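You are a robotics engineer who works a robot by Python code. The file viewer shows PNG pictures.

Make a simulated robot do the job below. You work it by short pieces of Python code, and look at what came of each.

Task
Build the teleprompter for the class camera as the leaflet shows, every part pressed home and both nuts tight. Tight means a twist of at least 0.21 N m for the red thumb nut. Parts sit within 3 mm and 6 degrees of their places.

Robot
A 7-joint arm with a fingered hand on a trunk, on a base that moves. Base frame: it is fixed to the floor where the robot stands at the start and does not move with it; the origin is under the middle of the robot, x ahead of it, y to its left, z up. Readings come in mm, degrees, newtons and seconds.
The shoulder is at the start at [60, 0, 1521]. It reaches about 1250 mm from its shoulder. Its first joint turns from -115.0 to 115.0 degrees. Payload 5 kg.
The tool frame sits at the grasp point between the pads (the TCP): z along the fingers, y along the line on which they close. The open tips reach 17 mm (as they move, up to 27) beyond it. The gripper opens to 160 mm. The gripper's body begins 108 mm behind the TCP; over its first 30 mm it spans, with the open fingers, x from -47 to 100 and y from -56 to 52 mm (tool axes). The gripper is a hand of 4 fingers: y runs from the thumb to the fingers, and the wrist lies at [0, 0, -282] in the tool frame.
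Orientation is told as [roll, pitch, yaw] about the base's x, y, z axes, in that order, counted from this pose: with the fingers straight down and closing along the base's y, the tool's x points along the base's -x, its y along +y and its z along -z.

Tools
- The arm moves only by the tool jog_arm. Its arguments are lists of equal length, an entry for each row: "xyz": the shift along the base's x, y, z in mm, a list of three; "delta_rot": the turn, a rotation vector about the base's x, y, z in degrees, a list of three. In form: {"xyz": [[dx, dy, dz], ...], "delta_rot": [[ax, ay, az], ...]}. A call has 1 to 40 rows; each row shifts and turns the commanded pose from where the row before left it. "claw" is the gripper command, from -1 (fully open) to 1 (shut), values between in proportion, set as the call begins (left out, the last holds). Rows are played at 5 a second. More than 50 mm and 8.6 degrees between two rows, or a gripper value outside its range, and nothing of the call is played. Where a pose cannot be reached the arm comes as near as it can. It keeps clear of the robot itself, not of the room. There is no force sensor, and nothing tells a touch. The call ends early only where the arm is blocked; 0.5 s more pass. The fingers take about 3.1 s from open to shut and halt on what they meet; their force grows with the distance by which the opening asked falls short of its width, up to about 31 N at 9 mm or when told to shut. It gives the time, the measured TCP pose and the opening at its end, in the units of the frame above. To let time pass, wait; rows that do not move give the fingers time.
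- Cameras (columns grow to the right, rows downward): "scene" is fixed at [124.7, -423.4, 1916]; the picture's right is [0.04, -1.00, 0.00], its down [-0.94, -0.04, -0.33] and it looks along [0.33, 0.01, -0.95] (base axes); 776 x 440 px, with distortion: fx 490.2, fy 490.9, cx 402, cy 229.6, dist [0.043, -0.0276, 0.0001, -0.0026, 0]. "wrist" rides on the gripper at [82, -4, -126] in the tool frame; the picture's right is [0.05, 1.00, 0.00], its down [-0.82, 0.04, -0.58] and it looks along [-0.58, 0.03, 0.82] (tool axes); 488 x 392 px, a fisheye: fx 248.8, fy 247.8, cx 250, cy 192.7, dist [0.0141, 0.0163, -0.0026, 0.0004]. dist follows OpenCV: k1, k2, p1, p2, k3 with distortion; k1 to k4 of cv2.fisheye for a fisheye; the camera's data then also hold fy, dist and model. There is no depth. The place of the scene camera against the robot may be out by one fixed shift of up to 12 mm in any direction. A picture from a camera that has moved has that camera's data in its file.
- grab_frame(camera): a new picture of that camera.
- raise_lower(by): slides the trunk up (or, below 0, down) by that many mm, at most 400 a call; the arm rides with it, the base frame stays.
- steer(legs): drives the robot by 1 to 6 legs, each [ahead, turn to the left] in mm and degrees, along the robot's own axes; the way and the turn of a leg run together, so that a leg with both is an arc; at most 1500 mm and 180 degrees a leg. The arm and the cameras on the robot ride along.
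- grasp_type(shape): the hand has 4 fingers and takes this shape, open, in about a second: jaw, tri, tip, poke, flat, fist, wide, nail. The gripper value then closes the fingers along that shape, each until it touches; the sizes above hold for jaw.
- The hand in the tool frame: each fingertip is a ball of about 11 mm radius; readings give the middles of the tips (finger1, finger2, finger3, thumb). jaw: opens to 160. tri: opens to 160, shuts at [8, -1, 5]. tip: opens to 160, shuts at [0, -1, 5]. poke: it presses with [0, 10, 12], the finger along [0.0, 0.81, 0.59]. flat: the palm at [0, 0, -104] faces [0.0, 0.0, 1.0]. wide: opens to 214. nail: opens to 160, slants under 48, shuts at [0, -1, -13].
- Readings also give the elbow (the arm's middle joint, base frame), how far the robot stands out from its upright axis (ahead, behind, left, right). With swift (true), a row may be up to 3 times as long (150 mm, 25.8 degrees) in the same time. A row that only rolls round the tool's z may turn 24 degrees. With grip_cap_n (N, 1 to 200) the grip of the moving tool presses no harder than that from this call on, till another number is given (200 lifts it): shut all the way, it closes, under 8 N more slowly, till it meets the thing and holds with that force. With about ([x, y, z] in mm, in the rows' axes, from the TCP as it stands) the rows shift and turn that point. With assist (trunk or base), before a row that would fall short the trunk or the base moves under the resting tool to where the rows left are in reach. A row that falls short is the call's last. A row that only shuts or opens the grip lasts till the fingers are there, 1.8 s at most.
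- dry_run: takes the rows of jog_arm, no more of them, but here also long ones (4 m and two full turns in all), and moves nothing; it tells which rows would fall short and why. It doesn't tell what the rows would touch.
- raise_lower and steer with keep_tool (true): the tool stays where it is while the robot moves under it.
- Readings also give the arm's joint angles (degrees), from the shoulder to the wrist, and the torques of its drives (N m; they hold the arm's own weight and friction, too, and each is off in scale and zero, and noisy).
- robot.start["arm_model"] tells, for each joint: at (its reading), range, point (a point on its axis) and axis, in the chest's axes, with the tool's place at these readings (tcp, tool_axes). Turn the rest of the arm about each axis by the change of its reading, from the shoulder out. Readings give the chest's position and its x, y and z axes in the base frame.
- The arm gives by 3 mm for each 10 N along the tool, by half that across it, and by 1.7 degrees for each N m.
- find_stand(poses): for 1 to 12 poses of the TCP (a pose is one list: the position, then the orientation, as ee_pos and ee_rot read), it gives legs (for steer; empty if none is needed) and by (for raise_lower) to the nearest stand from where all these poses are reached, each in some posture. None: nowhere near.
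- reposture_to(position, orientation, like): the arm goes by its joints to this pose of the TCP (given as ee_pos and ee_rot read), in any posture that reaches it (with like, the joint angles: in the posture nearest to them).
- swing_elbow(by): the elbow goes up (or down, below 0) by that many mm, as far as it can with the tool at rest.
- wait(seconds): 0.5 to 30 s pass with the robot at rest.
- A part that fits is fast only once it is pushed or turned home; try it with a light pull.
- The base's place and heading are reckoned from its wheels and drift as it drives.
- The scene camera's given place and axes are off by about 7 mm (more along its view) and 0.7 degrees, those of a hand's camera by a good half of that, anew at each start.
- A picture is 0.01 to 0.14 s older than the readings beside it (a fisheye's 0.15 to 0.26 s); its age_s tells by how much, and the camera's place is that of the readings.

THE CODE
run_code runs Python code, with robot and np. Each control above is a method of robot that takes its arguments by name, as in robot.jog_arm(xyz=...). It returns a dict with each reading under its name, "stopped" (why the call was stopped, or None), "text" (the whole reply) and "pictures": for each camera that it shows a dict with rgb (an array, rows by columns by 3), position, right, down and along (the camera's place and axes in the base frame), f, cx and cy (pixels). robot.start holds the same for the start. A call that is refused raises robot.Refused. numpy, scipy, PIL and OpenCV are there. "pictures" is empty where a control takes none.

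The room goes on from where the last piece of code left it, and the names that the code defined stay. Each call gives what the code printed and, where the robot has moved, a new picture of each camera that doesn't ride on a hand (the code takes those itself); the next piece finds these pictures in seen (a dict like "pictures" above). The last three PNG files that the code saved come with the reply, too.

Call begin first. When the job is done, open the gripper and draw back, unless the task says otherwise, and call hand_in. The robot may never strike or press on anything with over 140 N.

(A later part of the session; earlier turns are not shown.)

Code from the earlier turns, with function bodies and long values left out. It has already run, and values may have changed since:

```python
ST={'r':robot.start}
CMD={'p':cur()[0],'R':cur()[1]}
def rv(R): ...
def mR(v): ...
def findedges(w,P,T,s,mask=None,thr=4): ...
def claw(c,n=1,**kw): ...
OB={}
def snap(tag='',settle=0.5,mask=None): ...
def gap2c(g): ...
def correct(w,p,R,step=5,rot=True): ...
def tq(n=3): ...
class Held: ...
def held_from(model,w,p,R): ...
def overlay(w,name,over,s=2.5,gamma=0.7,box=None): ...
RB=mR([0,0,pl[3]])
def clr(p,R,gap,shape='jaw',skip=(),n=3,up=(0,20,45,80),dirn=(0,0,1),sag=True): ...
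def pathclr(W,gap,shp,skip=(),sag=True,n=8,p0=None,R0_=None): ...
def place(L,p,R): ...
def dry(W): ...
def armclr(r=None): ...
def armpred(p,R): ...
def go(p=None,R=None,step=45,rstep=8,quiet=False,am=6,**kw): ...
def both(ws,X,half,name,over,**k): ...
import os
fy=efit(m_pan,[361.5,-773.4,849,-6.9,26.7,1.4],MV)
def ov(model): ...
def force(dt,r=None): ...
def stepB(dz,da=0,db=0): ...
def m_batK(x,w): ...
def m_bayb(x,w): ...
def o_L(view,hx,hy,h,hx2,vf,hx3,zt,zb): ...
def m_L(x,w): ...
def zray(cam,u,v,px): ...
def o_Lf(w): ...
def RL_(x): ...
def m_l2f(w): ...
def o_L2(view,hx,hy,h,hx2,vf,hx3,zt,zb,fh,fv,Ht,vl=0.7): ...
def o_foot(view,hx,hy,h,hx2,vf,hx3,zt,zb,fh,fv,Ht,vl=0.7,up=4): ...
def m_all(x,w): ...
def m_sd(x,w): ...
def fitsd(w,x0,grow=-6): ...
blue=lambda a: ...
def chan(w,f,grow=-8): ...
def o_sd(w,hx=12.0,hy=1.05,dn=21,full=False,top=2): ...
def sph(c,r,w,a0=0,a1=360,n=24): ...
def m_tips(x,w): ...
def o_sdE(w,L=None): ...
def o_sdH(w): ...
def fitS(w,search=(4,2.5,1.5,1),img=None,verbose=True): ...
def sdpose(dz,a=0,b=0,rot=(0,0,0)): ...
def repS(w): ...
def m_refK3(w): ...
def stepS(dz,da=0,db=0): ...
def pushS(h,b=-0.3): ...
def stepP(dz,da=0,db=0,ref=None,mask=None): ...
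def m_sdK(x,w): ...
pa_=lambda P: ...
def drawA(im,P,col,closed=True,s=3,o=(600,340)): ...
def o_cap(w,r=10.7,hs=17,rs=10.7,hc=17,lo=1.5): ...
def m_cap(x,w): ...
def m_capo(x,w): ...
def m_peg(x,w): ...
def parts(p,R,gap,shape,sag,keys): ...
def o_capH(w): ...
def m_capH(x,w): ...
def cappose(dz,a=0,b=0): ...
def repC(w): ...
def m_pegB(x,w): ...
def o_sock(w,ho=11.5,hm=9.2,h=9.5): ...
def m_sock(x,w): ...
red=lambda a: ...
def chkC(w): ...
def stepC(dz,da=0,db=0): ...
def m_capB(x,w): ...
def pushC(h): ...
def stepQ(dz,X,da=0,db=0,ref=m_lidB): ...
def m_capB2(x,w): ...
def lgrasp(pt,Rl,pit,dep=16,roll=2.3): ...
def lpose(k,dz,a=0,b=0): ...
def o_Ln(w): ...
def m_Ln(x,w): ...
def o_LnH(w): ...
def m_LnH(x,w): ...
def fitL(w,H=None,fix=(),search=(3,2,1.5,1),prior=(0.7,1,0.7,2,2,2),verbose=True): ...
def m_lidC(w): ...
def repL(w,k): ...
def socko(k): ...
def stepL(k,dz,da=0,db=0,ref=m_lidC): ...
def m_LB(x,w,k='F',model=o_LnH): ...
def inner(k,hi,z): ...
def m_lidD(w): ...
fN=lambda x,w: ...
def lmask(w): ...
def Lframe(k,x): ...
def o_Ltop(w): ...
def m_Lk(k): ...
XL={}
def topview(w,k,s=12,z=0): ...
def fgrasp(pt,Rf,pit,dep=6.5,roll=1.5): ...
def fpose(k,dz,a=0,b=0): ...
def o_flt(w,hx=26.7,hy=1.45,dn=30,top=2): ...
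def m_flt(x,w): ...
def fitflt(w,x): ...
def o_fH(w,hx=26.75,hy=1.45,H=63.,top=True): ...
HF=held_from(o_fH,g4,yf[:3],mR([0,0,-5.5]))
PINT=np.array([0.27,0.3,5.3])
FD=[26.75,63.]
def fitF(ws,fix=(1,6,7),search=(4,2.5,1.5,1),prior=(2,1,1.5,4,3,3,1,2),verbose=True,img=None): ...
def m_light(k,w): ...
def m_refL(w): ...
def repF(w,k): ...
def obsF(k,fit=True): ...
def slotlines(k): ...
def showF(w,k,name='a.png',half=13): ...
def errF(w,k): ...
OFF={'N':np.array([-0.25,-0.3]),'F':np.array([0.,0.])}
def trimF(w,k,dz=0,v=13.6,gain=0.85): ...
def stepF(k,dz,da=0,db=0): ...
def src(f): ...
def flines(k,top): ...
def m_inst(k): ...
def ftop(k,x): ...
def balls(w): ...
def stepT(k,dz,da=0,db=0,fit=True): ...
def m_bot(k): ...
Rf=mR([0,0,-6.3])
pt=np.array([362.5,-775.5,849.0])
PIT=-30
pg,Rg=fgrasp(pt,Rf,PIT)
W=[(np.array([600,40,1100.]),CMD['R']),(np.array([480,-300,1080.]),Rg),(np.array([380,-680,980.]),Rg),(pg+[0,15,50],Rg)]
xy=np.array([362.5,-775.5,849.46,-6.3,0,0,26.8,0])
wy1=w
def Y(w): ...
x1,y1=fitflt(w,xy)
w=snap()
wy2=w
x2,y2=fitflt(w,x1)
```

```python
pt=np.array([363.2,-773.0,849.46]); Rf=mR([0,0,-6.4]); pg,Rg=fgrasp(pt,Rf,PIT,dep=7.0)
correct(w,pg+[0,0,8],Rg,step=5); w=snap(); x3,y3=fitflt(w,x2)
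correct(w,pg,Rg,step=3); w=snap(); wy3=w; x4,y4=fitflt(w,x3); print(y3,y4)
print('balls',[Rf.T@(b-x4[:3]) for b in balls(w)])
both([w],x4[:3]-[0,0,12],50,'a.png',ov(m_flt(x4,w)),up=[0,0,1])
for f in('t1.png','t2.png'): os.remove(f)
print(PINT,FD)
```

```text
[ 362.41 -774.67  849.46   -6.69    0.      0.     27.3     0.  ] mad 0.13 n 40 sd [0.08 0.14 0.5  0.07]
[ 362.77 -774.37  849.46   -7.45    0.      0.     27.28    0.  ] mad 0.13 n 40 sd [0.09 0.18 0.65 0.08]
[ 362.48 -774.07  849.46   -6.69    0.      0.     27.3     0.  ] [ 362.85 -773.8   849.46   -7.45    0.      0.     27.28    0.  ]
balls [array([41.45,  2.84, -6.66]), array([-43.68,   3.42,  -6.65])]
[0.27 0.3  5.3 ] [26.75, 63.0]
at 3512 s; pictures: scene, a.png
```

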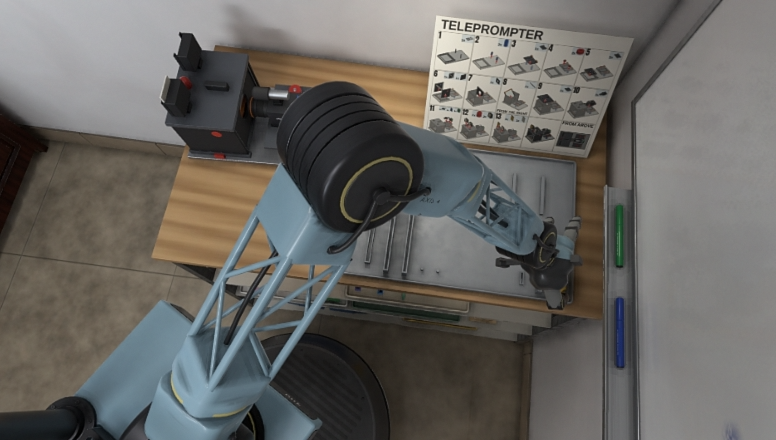

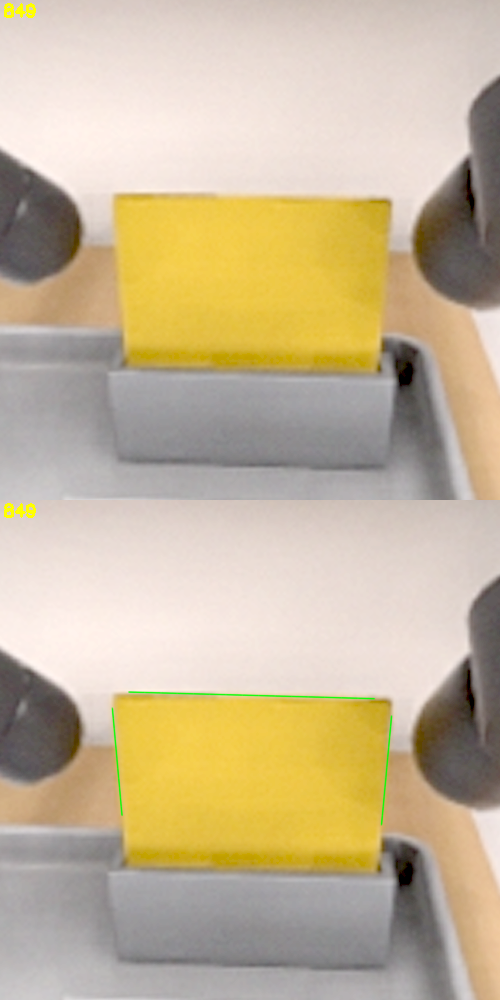

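```python
go(CMD['p']+Rf@[0.3,-1.7,-0.3],step=1.5,quiet=True)
w=snap(); x5,y5=fitflt(w,x4); print('balls',[Rf.T@(b-x5[:3]) for b in balls(w)])
t0=tq(3)
claw(gap2c(56),2,grip_cap_n=4); print(ST['r']['finger_gap'])
claw(1.0,4,grip_cap_n=4); print(ST['r']['finger_gap'],ST['r']['fingertips'])
claw(1.0,3,grip_cap_n=9); print(ST['r']['finger_gap'],ST['r']['fingertips'])
t=tq(2); print(force(t-t0))
w=snap(); wy4=w; x6,y6=fitflt(w,x5); print('balls',[Rf.T@(b-x6[:3]) for b in balls(w)])
both([w],x6[:3]-[0,0,12],50,'a.png',ov(m_flt(x6,w)),up=[0,0,1])
for f in('t1.png','t2.png'): os.remove(f)
```

```text
[ 362.87 -773.74  849.46   -6.1     0.      0.     27.1     0.  ] mad 0.12 n 40 sd [0.08 0.16 0.52 0.07]
balls [array([42.14, -0.28, -7.39]), array([-42.98,   0.3 ,  -7.41])]
55.4
50.3 [[29.7, 114.3, -6.3], [0.3, 35.3, 6.2], [-31.0, 111.1, -4.7], [-0.5, -37.9, 3.6]]
48.9 [[30.5, 108.9, -2.1], [0.3, 35.3, 6.2], [-30.2, 96.4, 4.2], [-0.5, -37.9, 3.6]]
[-0.86 -1.23  0.01]
[ 363.13 -774.54  849.46   -5.61    0.      0.     27.34    0.  ] mad 0.14 n 32 sd [0.13 0.21 0.78 0.12]
balls [array([33.95,  0.86, -8.41]), array([-37.79,   0.57,  -7.2 ])]
at 3520 s; pictures: scene, a.png
```

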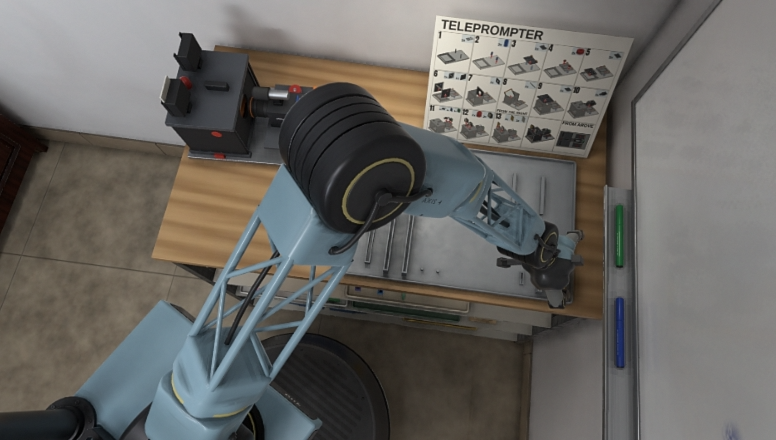

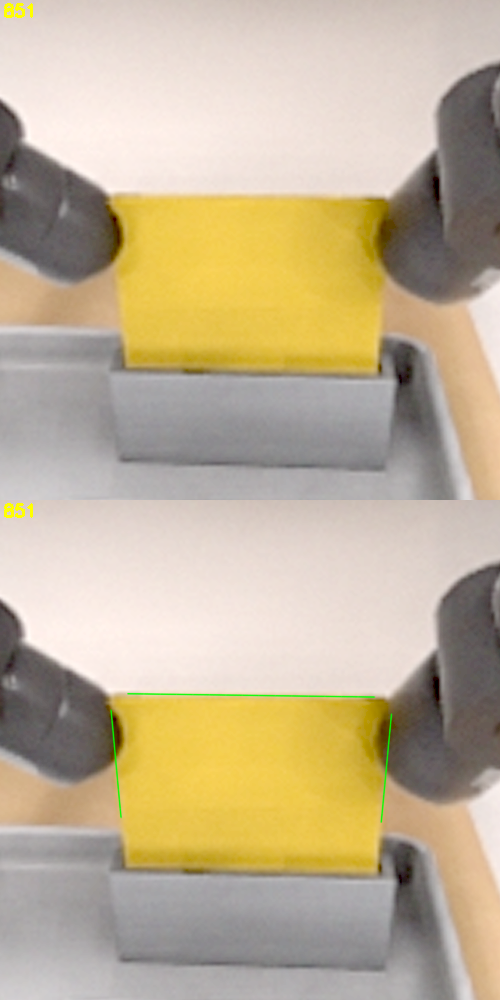

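```python
HFw=HF
pf=np.array([363.0,-773.6,849.46])
HF=held_from(o_fH,wy4,pf,Rf); HF.R0=HF.R.copy(); print('pinch in filter',HF.R.T@(PINT-HF.p))
for i in range(7):
    go(CMD['p']+[0,0,5],step=2.5,quiet=True); t=tq(1); F=force(t-t0); print(F,ST['r']['ee_pos'],ST['r']['finger_gap'])
    if F[2]>4.5: break
w=snap()
both([w],HF.world(w)[0]-[0,0,30],55,'a.png',HF.over(w),up=[0,0,1])
for f in('t1.png','t2.png'): os.remove(f)
print(clr(CMD['p'],CMD['R'],50,'tip',skip=('yellow',),up=(0,)))
```

```text
pinch in filter [ 0.67 -0.24 -8.18]
[ 0.87 -0.84  0.39] [364.1, -772.3, 852.2] 48.9
[0.02 0.32 0.41] [364.1, -771.3, 857.2] 48.9
[ 0.44 -3.82 -3.7 ] [365.1, -771.1, 862.1] 48.9
[ 1.55 -4.8  -3.3 ] [365.1, -773.7, 867.2] 49.0
[ 1.07 -5.93 -6.05] [364.7, -770.5, 871.8] 49.0
[ 1.41 -3.61 -3.04] [364.5, -772.7, 875.6] 49.0
[ 1.17 -1.75 -0.4 ] [365.0, -772.3, 880.3] 49.0
[(17.6, 'ledge'), (46.1, 'yhold'), (47.4, 'light2h')]
at 3529 s; pictures: scene, a.png
```

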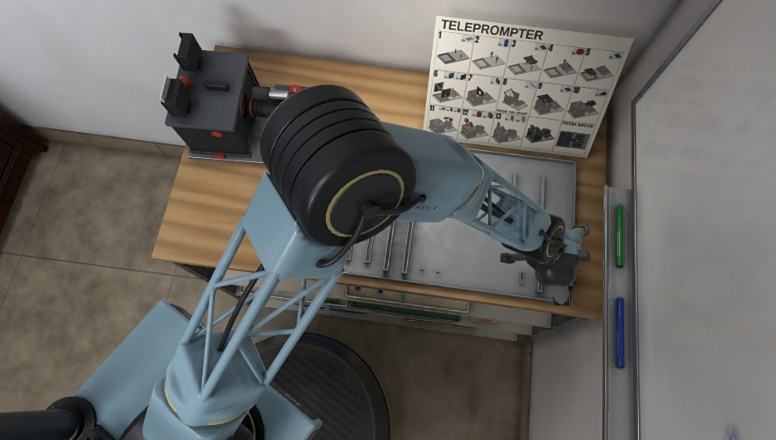

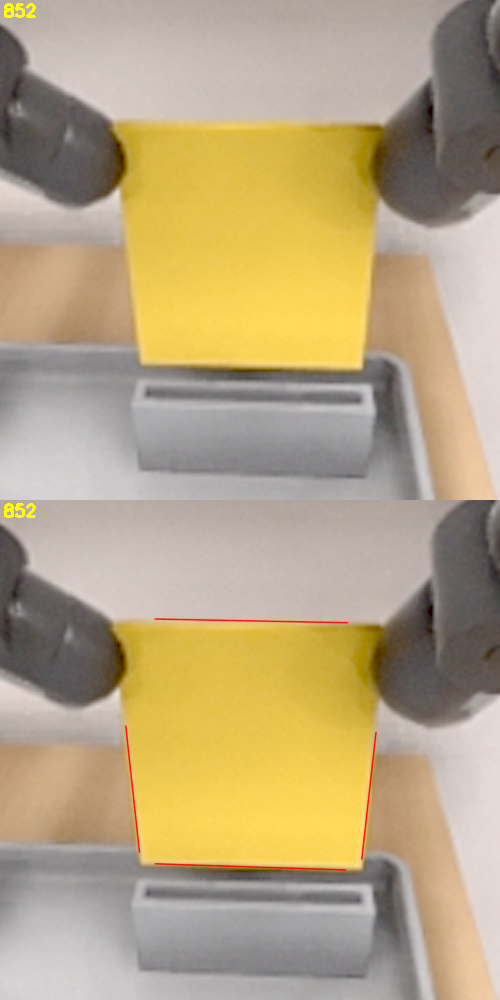

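```python
go(CMD['p']+[1,6,10],step=5,quiet=True); go(CMD['p']+[5,40,40],step=12,quiet=True); w1=snap()
go(np.array([400,-600,1000.]),step=25,quiet=True); w2=snap()
x=fitF([w1,w2]); x=fitF([w1,w2],fix=(1,),prior=(2,1,1.5,4,3,3,1,2))
both([w1],HF.world(w1)[0]-[0,0,30],50,'a.png',HF.over(w1),up=[0,0,1])
both([w2],HF.world(w2)[0]-[0,0,30],50,'b.png',HF.over(w2),up=[0,0,1])
for f in('t1.png','t2.png'): os.remove(f)
print(HF.p,HFw.p,ST['r']['finger_gap'])
```

```text
[-0.49  0.    0.07 -0.01  0.74  0.24  0.    0.  ] mad 0.18 n 138 sd [0.12 0.06 0.11 0.19 0.37]
pinch in filter [ 0.19  0.   -8.11] rot since grasp [-0.01  0.74  0.24] bottom [27.85 -1.85 52.72]
[-0.06  0.    0.1   0.91  0.07 -0.22  0.04 -0.92] mad 0.13 n 140 sd [0.11 0.07 0.8  0.16 0.35 0.1  0.69]
pinch in filter [ 0.13 -0.   -8.  ] rot since grasp [0.9  0.81 0.01] bottom [28.18 -1.82 51.57]
[-3.86  0.47 -1.55] [-2.3   0.11 -2.9 ] 49.0
at 3534 s; pictures: scene, a.png, b.png
```

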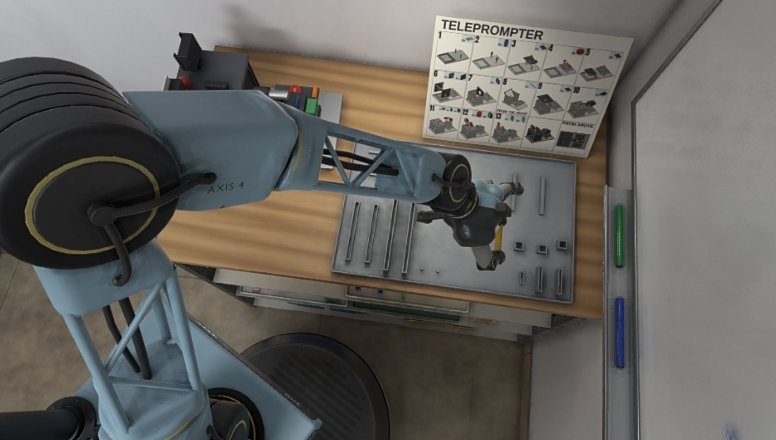

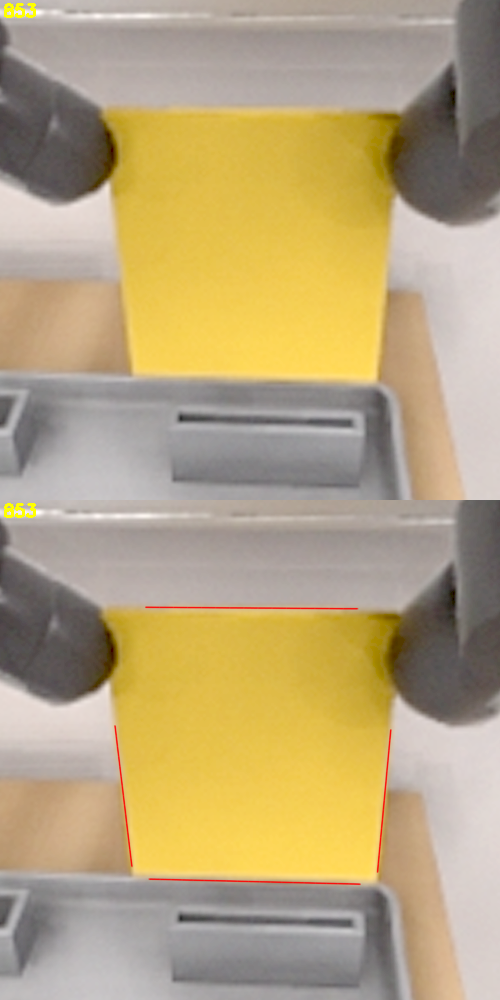

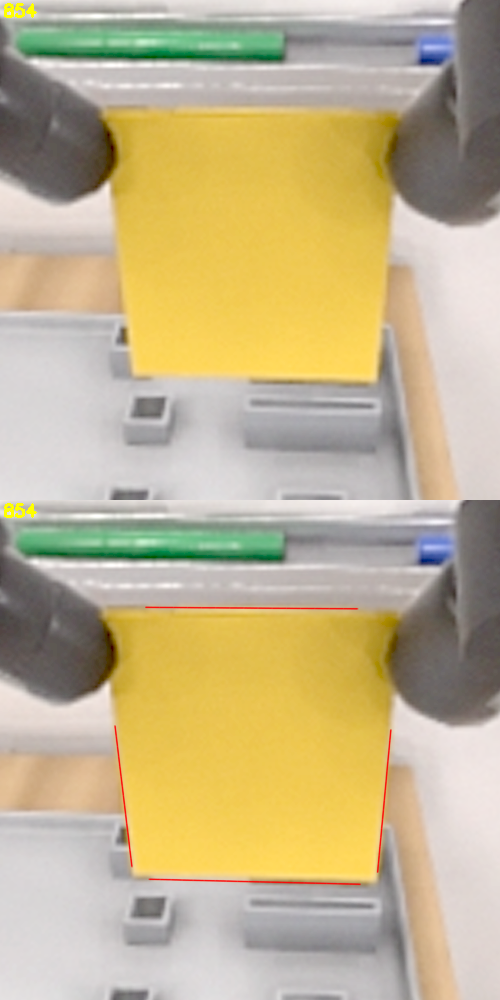

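```python
x=fitF([w1,w2]); 
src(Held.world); 
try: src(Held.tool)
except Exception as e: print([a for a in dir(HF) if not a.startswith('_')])
def ftool(p,R):
    Rt=R@HF.R.T; return p-Rt@HF.p,Rt
pe,Re=ftool(*fpose('F',6)); print(pe,rv(Re@CMD['R'].T))
off=np.array([3,1.5,3])
W=[(np.array([480,-300,1100.]),CMD['R']),(np.array([590,110,1110.]),Re),(pe+RB@[-90,40,0]-off,Re),(pe+RB@[0,40,0]-off,Re),(pe-off,Re)]
print(dry(W)); print(pathclr(W,50,'tip',skip=('yellow',))); print([armpred(*w_) for w_ in W])
```

```text
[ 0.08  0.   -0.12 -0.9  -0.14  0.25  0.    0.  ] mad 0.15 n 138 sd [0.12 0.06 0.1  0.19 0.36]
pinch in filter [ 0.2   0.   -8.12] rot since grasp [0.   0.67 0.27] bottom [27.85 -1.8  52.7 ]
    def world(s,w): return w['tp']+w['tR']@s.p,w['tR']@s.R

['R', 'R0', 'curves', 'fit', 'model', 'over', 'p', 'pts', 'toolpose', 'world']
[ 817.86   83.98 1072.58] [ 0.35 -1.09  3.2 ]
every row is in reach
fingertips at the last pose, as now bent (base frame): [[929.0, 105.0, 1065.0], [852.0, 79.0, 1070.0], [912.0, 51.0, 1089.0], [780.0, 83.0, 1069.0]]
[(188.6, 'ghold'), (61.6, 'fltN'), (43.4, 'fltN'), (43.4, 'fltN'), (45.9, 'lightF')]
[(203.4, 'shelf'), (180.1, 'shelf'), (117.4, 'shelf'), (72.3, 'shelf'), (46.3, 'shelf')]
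at 3534 s; pictures: scene
```

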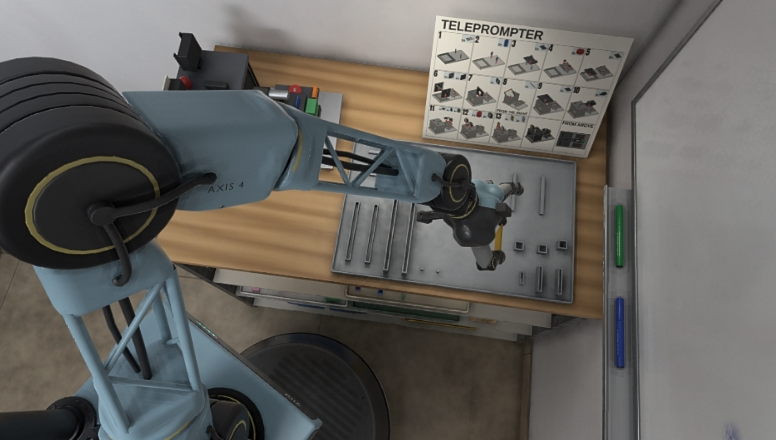

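```python
for p_,R_ in W[:3]:
    r=go(p_,R_,step=25,quiet=True); print(ST['r']['stopped'],ST['r']['ee_pos'],armclr(),ST['r']['elbow'])
print(OB['wall'], clr(W[4][0],Re,64,'tip',n=8))
for k in range(3):
    r=go(W[2][0]+(W[3][0]-W[2][0])*(k+1)/3,step=15,quiet=True); print(ST['r']['stopped'],ST['r']['ee_pos'],armclr(),ST['r']['elbow'])
w=obsF('F'); showF(w,'F'); overlay(w,'b.png',ov(m_refL(np.zeros(6),w)) if False else [],s=2)
```

```text
None [482.4, -300.0, 1104.4] (200.3, 'shelf') [136.1, -80.3, 1630.9]
None [594.4, 110.6, 1115.2] (176.2, 'shelf') [214.0, 82.0, 1565.6]
None [731.1, 128.5, 1073.0] (126.4, 'shelf') [317.9, 121.9, 1480.0]
(array([ 540.62, -956.36, 1350.  ]), array([[ 0.99,  0.11,  0.  ],
       [-0.11,  0.99, -0.  ],
       [-0.  ,  0.  ,  1.  ]]), array([800.,  50., 650.])) [(45.5, 'fltN'), (47.2, 'lightF'), (48.0, 'backwall'), (55.3, 'lightN'), (86.9, 'capB'), (102.7, 'handleB'), (108.8, 'sockF'), (113.4, 'lidB')]
None [762.0, 125.2, 1072.8] (112.0, 'shelf') [341.3, 121.8, 1458.4]
None [789.4, 123.8, 1072.6] (100.5, 'shelf') [365.3, 122.6, 1438.7]
None [821.0, 123.1, 1074.0] (87.4, 'shelf') [387.7, 119.1, 1408.4]
rot [0.3  0.77 0.57] bottom [-0.18 52.72  7.97] top [ 0.66 52.4  71.06]
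   light seen off by [-0.05 -0.02] true-cmd [3.13 0.57 5.03]
at 3547 s; pictures: scene, a.png, b.png
```

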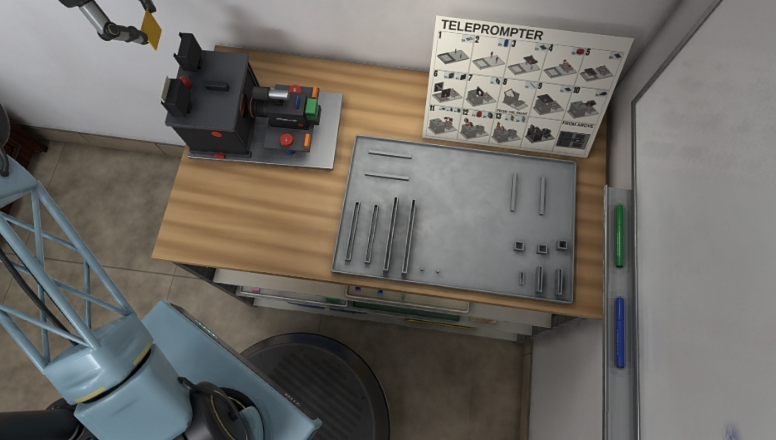

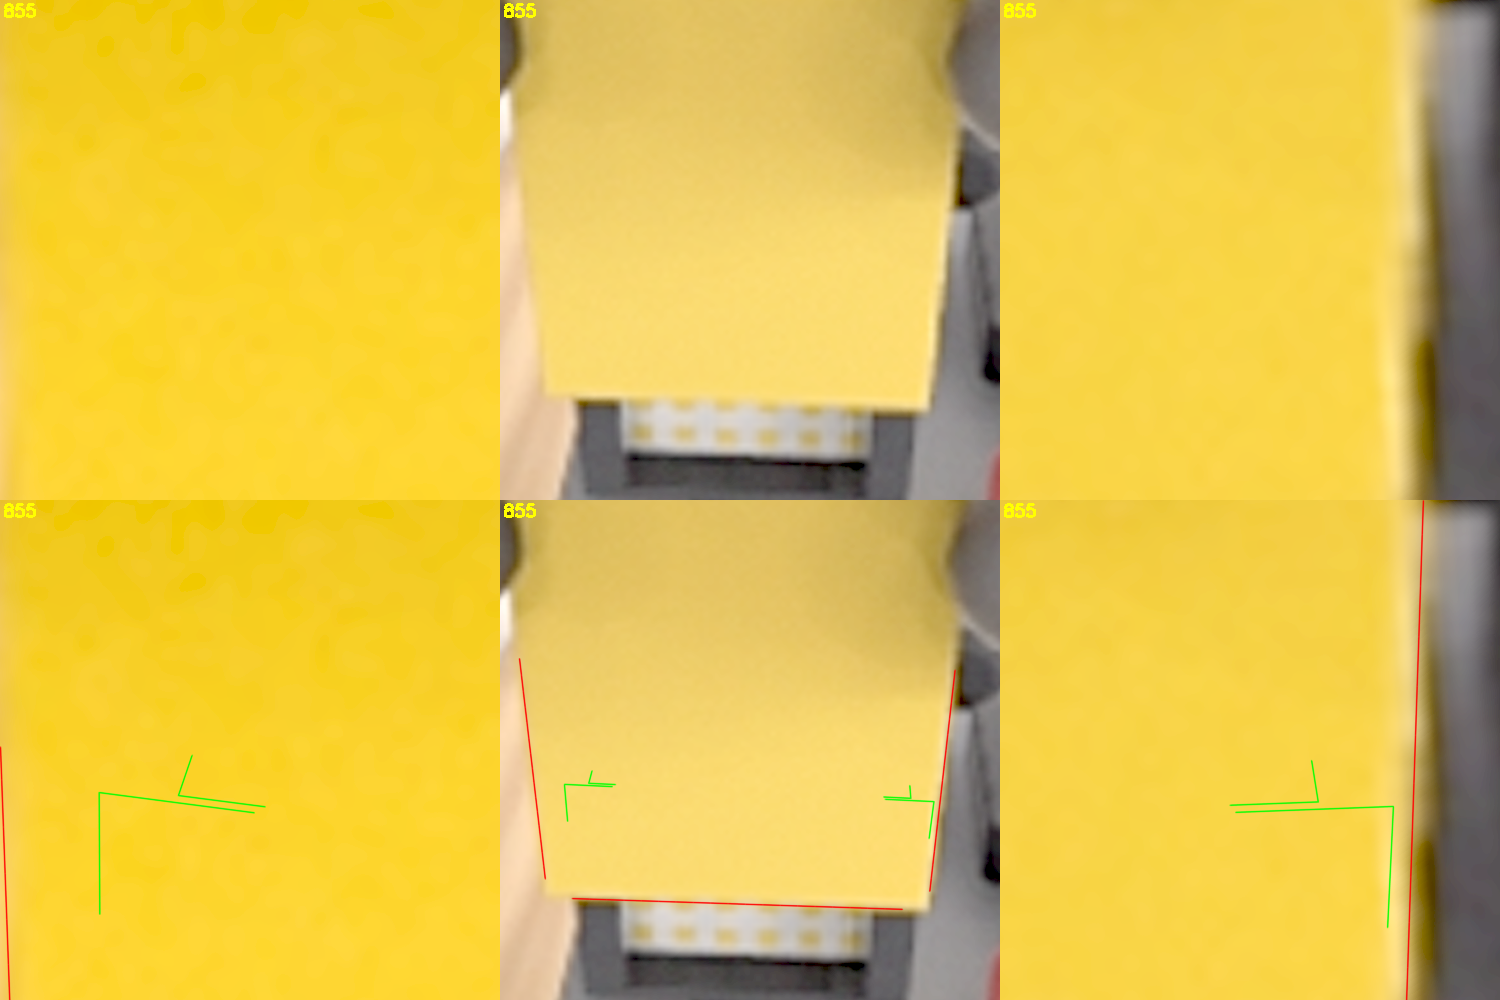

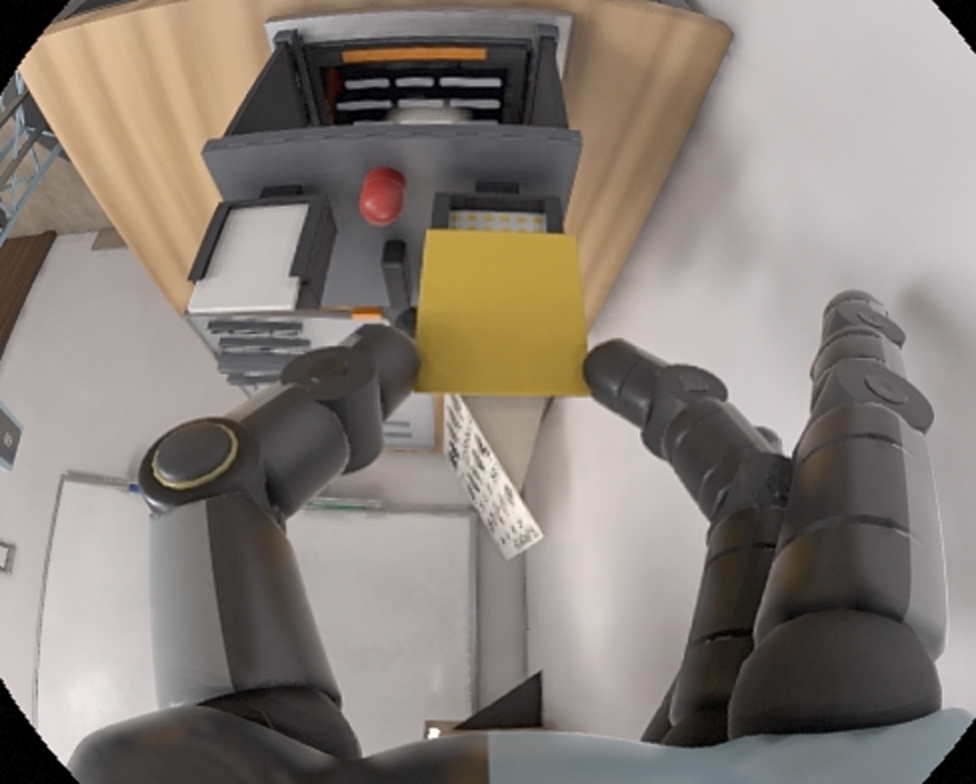

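```python
pT,RT_=ftool(*fpose('F',5))
Rn=(RT_@w['tR'].T)@w['cmd_R']
for k in range(2):
    go(CMD['p']+RB@[0,-15,0],step=8,quiet=True); print(armclr(),ST['r']['elbow'])
w=obsF('F')
correct(w,*ftool(*fpose('F',5)),step=3); print(armclr())
w=obsF('F'); showF(w,'F')
```

```text
(76.7, 'shelf') [387.7, 113.9, 1418.7]
(65.1, 'shelf') [383.5, 108.7, 1426.8]
rot [-0.64  0.7   0.38] bottom [-0.3  21.61  7.12] top [ 0.47 22.31 70.21]
   light seen off by [ 0.1  -0.35] true-cmd [3.01 0.36 4.79]
(58.4, 'shelf')
rot [-0.29  0.91 -0.1 ] bottom [-0.46 14.56  4.7 ] top [ 0.54 14.87 67.79]
   light seen off by [ 0.11 -0.38] true-cmd [2.94 1.88 4.61]
at 3551 s; pictures: scene, a.png
```

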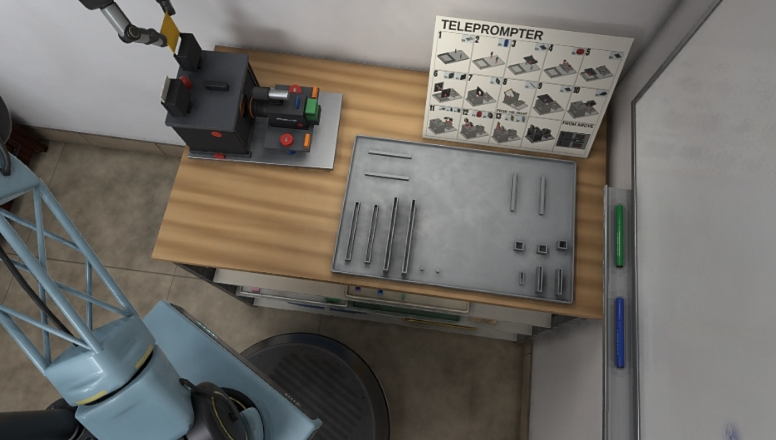

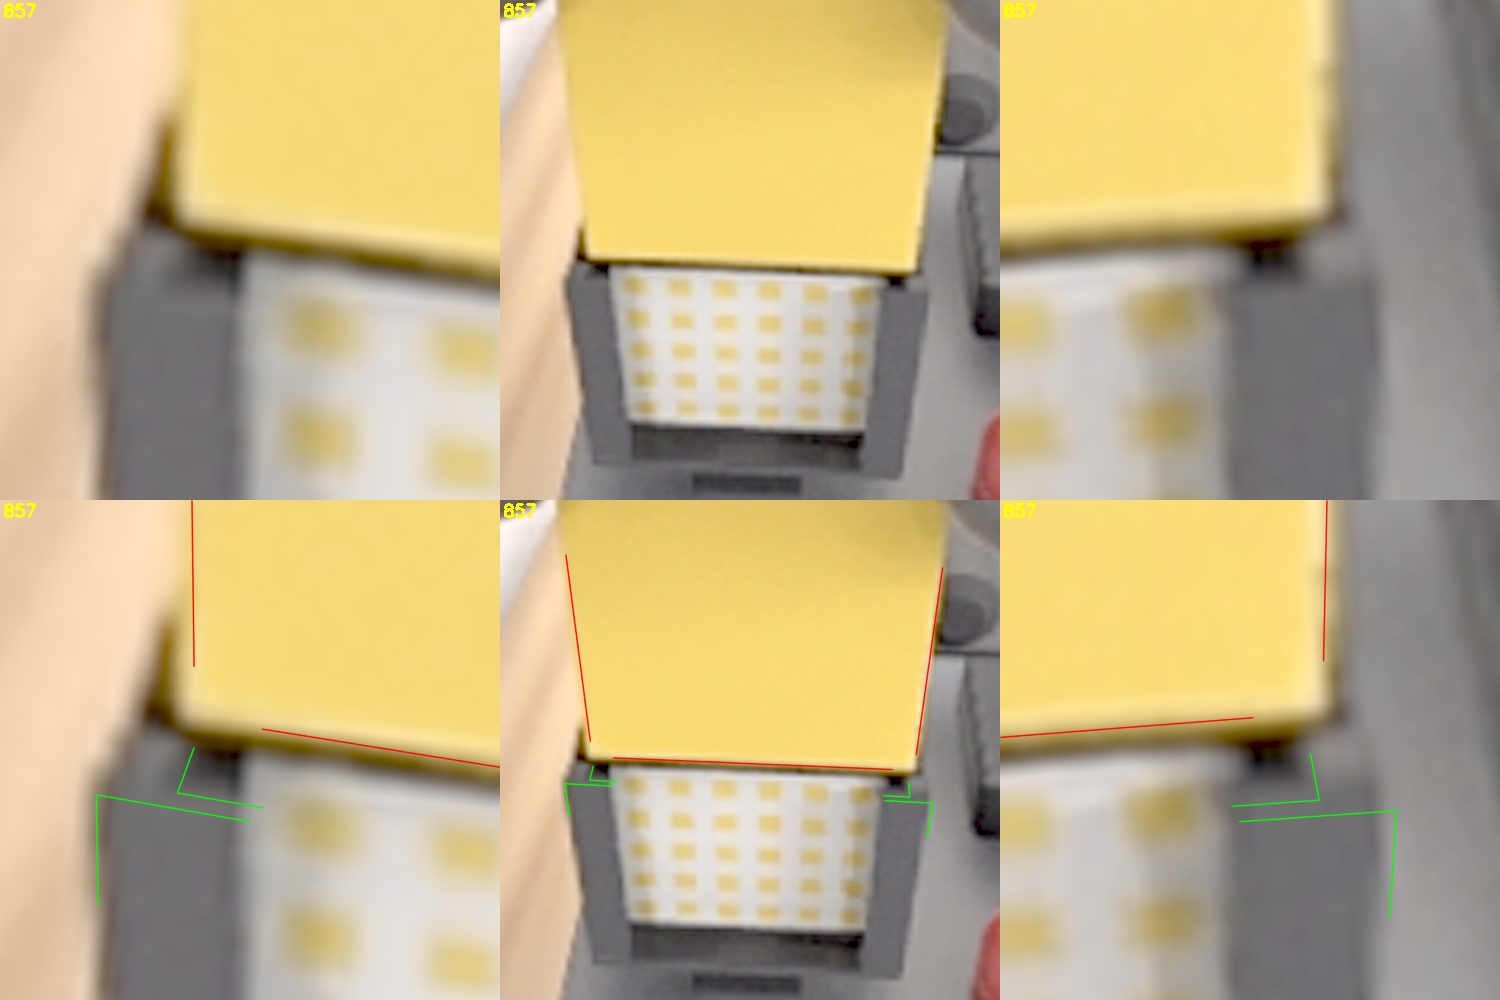

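```python
OFF['F']=np.array([0.1,-0.35])
LUM=lambda a:a@np.array([.299,.587,.114],np.float32)
fitF([w],prior=(0.5,1,0.3,2,0.5,0.5,1,1),img=LUM); repF(w,'F')
w=trimF(w,'F',dz=-2.5,v=13.5); fitF([w],prior=(0.5,1,0.3,2,0.5,0.5,1,1),img=LUM,verbose=False); repF(w,'F')
showF(w,'F')
```

```text
[-0.07  0.    0.14 -0.21  0.15 -0.05  0.    0.  ] mad 0.11 n 62 sd [0.15 0.1  0.14 0.22 0.33]
pinch in filter [ 0.31  0.   -7.21] rot since grasp [-1.05  0.9  -0.07] bottom [27.42 -2.16 53.98]
rot [-0.5   1.06 -0.15] bottom [-0.54 14.35  4.57] top [ 0.63 14.9  67.66]
rot [ 1.15  0.72 -0.07] bottom [ 0.59 14.44  1.78] top [ 1.39 13.17 64.87]
   light seen off by [ 0.15 -0.53] true-cmd [3.22 1.37 4.17]
rot [-1.1   1.17  0.1 ] bottom [ 0.14 12.24  1.62] top [ 1.43 13.45 64.7 ]
at 3552 s; pictures: scene, a.png
```

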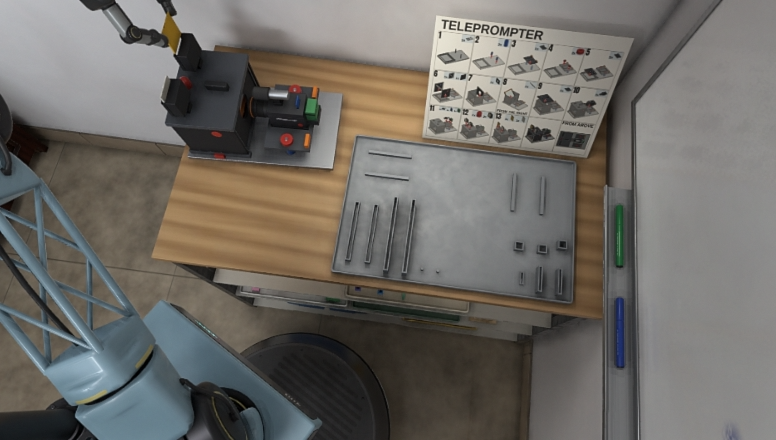

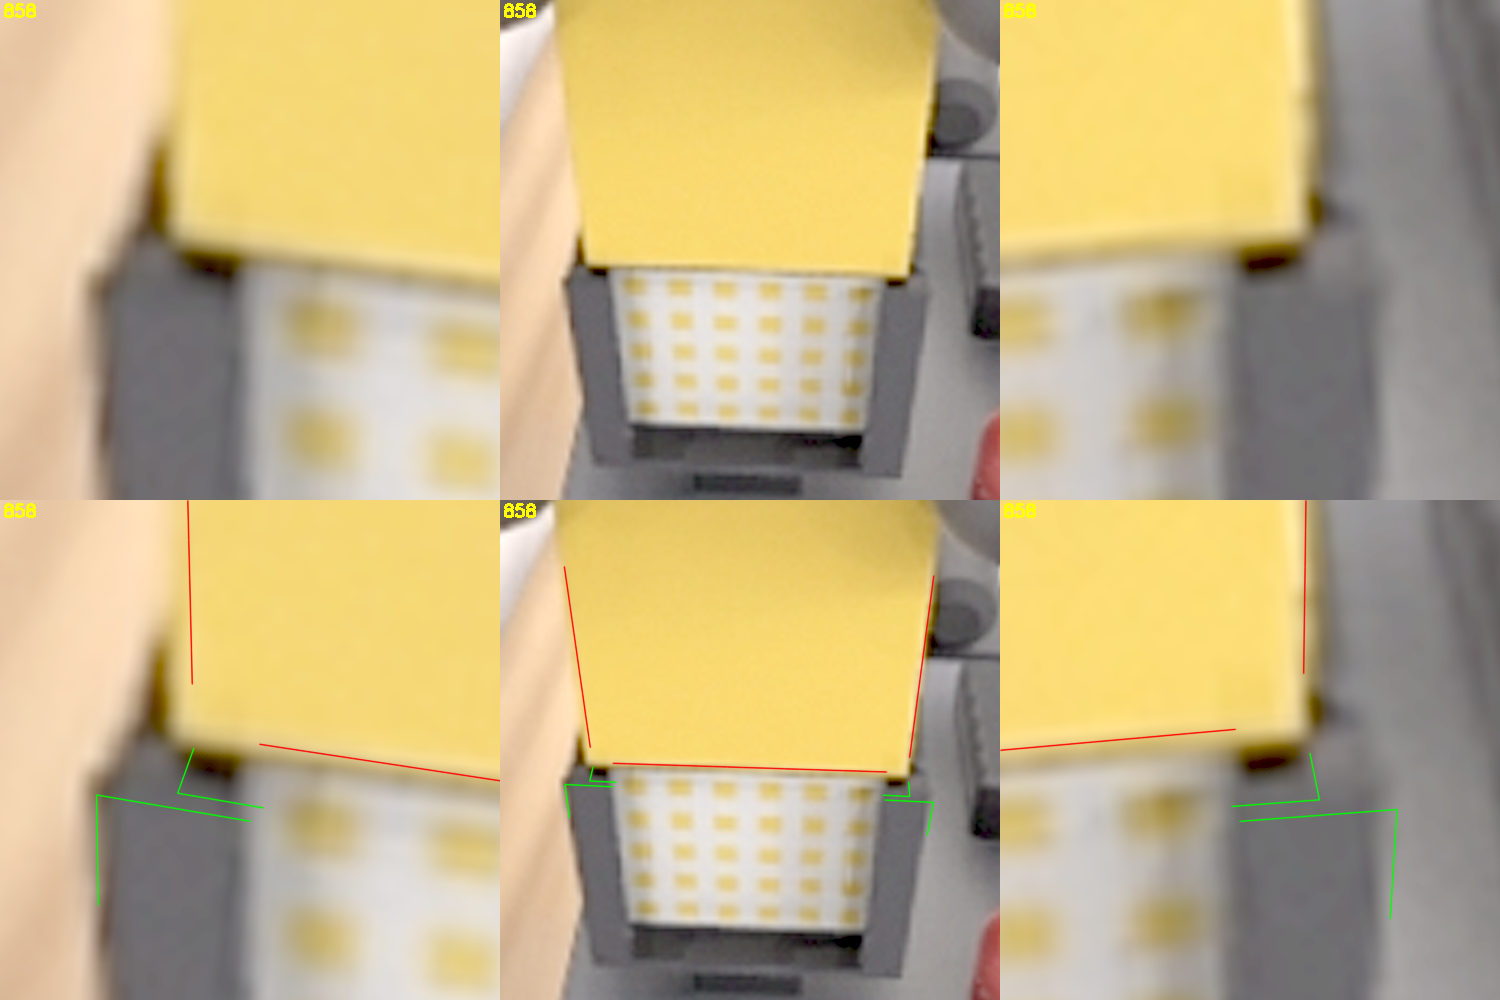

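```python
HF=held_from(o_fH,wy4,pf,Rf); HF.R0=HF.R.copy(); x=fitF([w1,w2]); repF(w,'F')
t0=tq(3)
w=stepF('F',-1.5,da=-0.4,db=0.2); w=stepF('F',-1.5,db=-0.5); showF(w,'F')
```

```text
[-0.49  0.    0.07 -0.01  0.74  0.24  0.    0.  ] mad 0.18 n 138 sd [0.12 0.06 0.11 0.19 0.37]
pinch in filter [ 0.19  0.   -8.11] rot since grasp [-0.01  0.74  0.24] bottom [27.85 -1.85 52.72]
rot [0.56 0.92 0.14] bottom [ 0.53 13.85  2.51] top [ 1.54 13.23 65.6 ]
rot [0.55 0.97 0.13] bottom [-0.04 14.35  0.6 ] top [ 1.03 13.74 63.69]
   true-cmd [3.15 1.68 3.75] F [ 0.59  0.59 -0.11]
rot [0.54 0.9  0.17] bottom [-0.65 13.55 -0.61] top [ 0.35 12.95 62.48]
   true-cmd [2.48 1.43 4.03] F [-0.52  0.77 -0.22]
at 3557 s; pictures: scene, a.png
```

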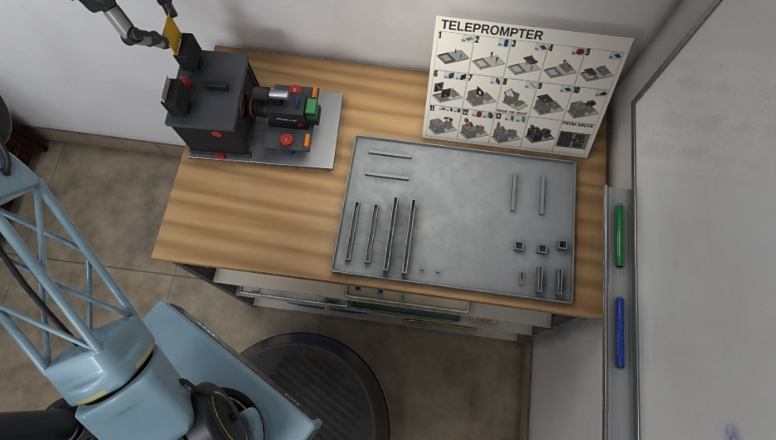

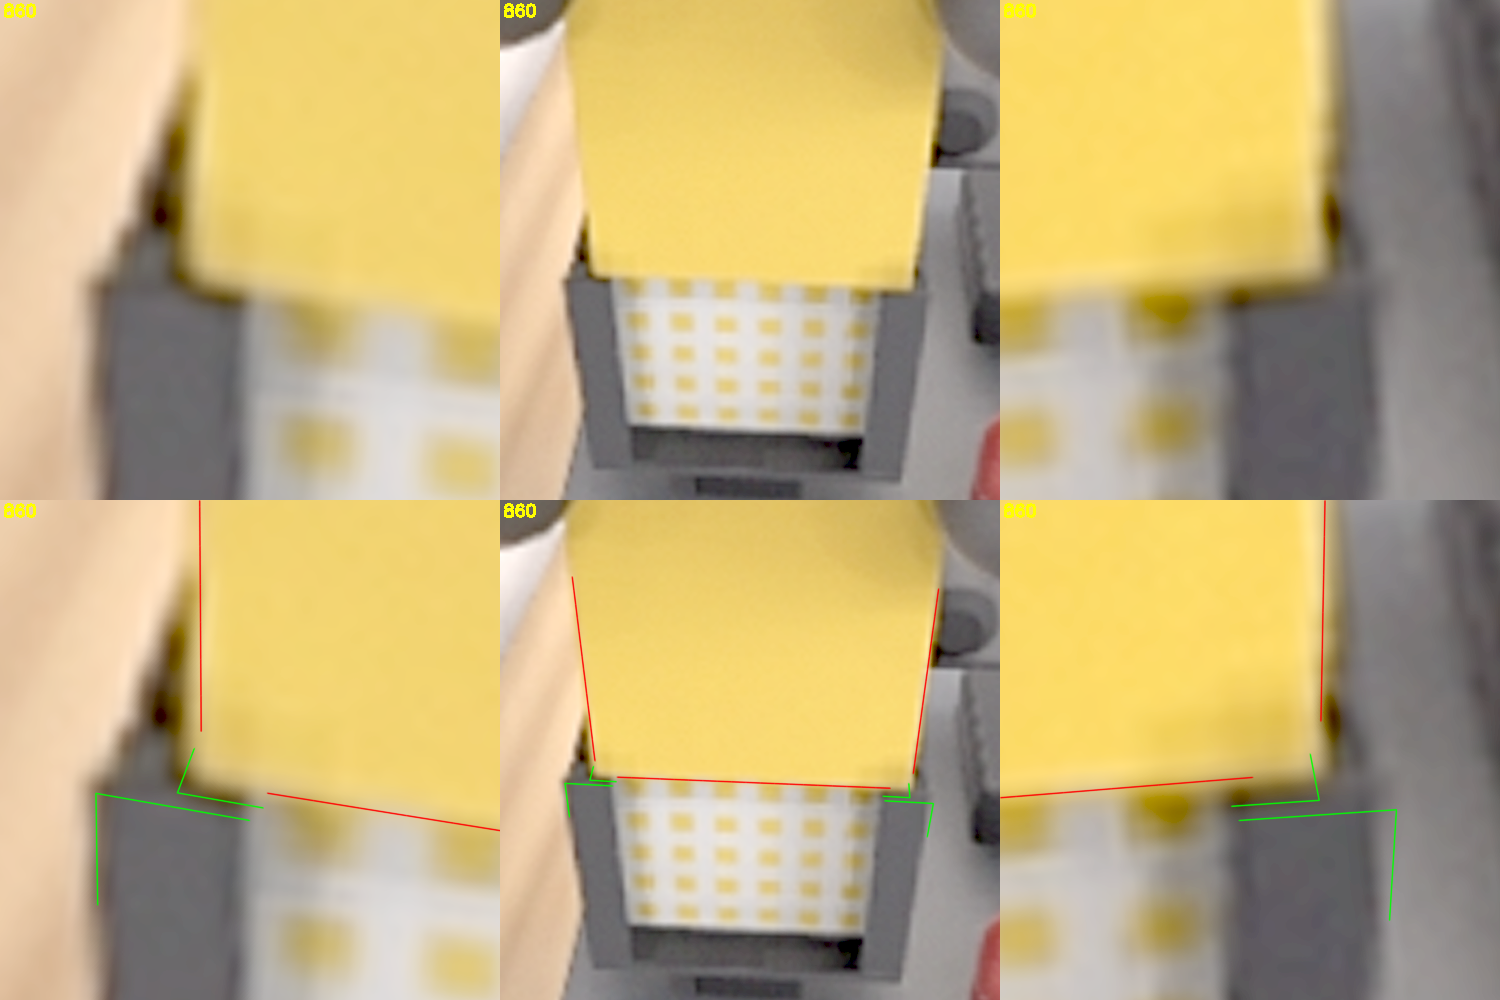

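```python
w=stepF('F',0,da=0.6,db=-0.4); w=stepF('F',-1.5); 
if w['F'][2]>-2.5: w=stepF('F',-1.5)
if w['F'][2]>-2.5: w=stepF('F',-1.5)
showF(w,'F')
```

```text
rot [0.54 0.9  0.18] bottom [ 0.13 13.21 -0.36] top [ 1.13 12.62 62.73]
   true-cmd [2.66 1.49 4.29] F [ 0.83  0.39 -0.8 ]
rot [0.56 0.97 0.16] bottom [ 0.52 13.52 -2.45] top [ 1.59 12.9  60.64]
   true-cmd [3.17 1.74 3.71] F [-1.05  0.08 -0.77]
rot [0.56 0.95 0.15] bottom [ 0.85 13.46 -3.94] top [ 1.9  12.84 59.15]
   true-cmd [3.5  1.67 3.73] F [ 0.25 -0.06 -1.24]
rot [0.69 0.43 0.18] bottom [ 0.77 12.99 -5.43] top [ 1.24 12.23 57.67]
   true-cmd [2.87 1.1  3.74] F [-1.63 -0.76 -0.38]
at 3563 s; pictures: scene, a.png
```

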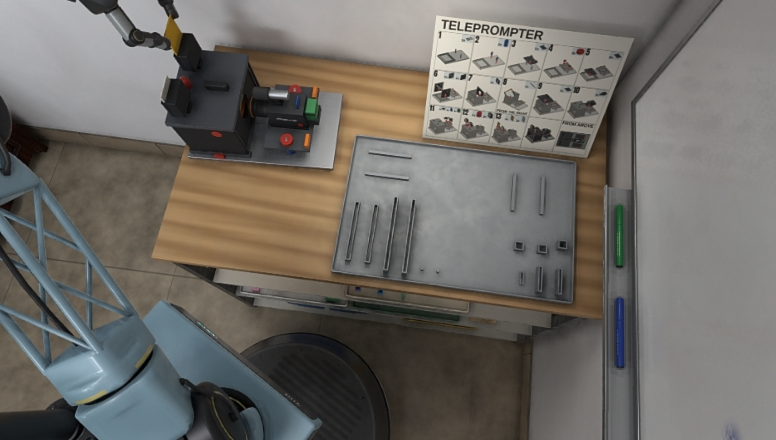

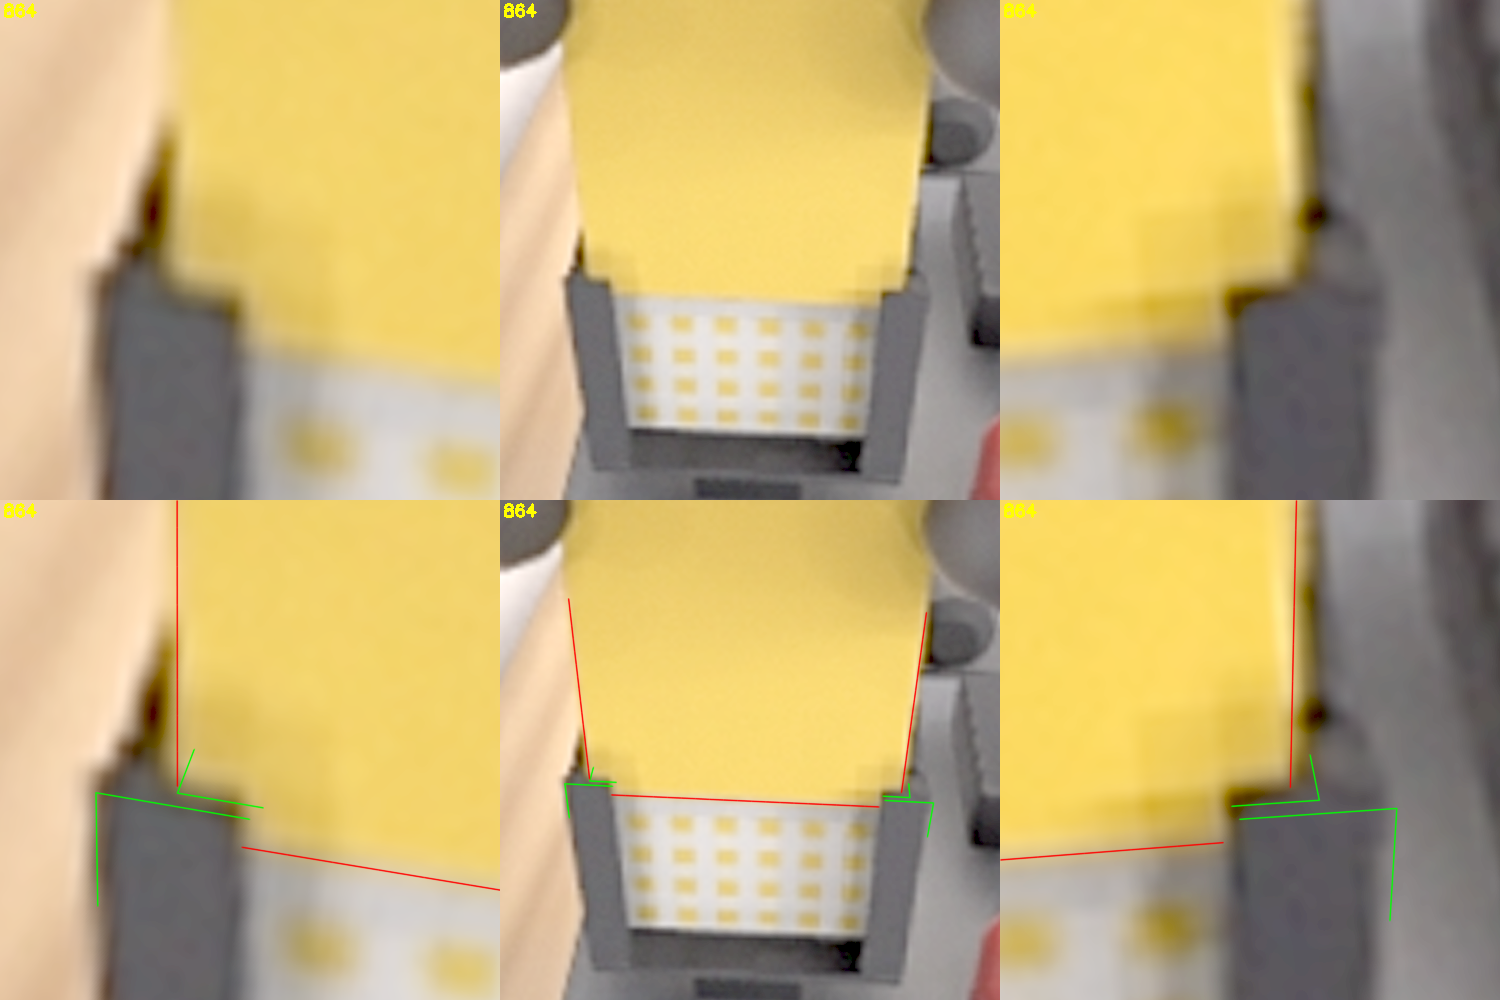

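```python
def topF(w,k):
    p,R=HF.world(w); pl_,Rl=Lframe(k,XL[k]); return Rl.T@(p-pl_)
for i in range(9):
    e=errF(w,'F'); tp_=topF(w,'F')
    dz=max(-5,-42.5-e[2])
    if dz>-0.6: break
    m=(e+tp_)/2
    w=stepF('F',dz,da=float(np.clip(-(m[0]-0.2)*0.6,-.7,.7)),db=float(np.clip(-(m[1]-12.9)*0.5,-.6,.6)))
    if w['F'][2]<-5 or np.linalg.norm(w['F'][:2])>6: break
showF(w,'F',half=16); print(armclr())
```

```text
rot [0.65 0.42 0.21] bottom [ 0.71 12.78 -9.38] top [ 1.17 12.06 53.72]
   true-cmd [3.33 0.76 4.78] F [ 0.37 -0.14  0.13]
rot [0.67 0.44 0.22] bottom [  0.35  13.77 -14.96] top [ 0.83 13.03 48.13]
   true-cmd [3.58 1.49 4.2 ] F [-0.45  0.6  -1.18]
rot [0.67 0.4  0.17] bottom [ -0.4   13.18 -19.89] top [ 0.04 12.44 43.2 ]
   true-cmd [3.09 1.19 4.25] F [-0.38 -0.6  -0.76]
rot [0.69 0.43 0.26] bottom [  0.37  12.99 -24.74] top [ 0.85 12.23 38.36]
   true-cmd [3.73 0.89 4.42] F [-0.59 -0.63  0.27]
rot [0.64 0.49 0.21] bottom [ -0.05  12.78 -28.74] top [ 0.49 12.08 34.36]
   true-cmd [3.67 0.61 5.41] F [-0.22 -0.48 -2.08]
rot [0.68 0.34 0.26] bottom [ -0.55  13.48 -33.68] top [-0.17 12.72 29.41]
   true-cmd [3.14 1.06 5.46] F [-1.04 -1.02 -0.42]
rot [0.72 0.46 0.24] bottom [ -0.15  12.88 -38.2 ] top [ 0.35 12.09 24.89]
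   true-cmd [3.37 0.52 5.95] F [-1.1   0.35 -0.53]
rot [0.6  0.49 0.21] bottom [ -0.19  13.42 -42.43] top [ 0.35 12.76 20.66]
   true-cmd [3.41 0.98 6.02] F [0.66 0.12 0.23]
(79.5, 'shelf')
at 3579 s; pictures: scene, a.png
```

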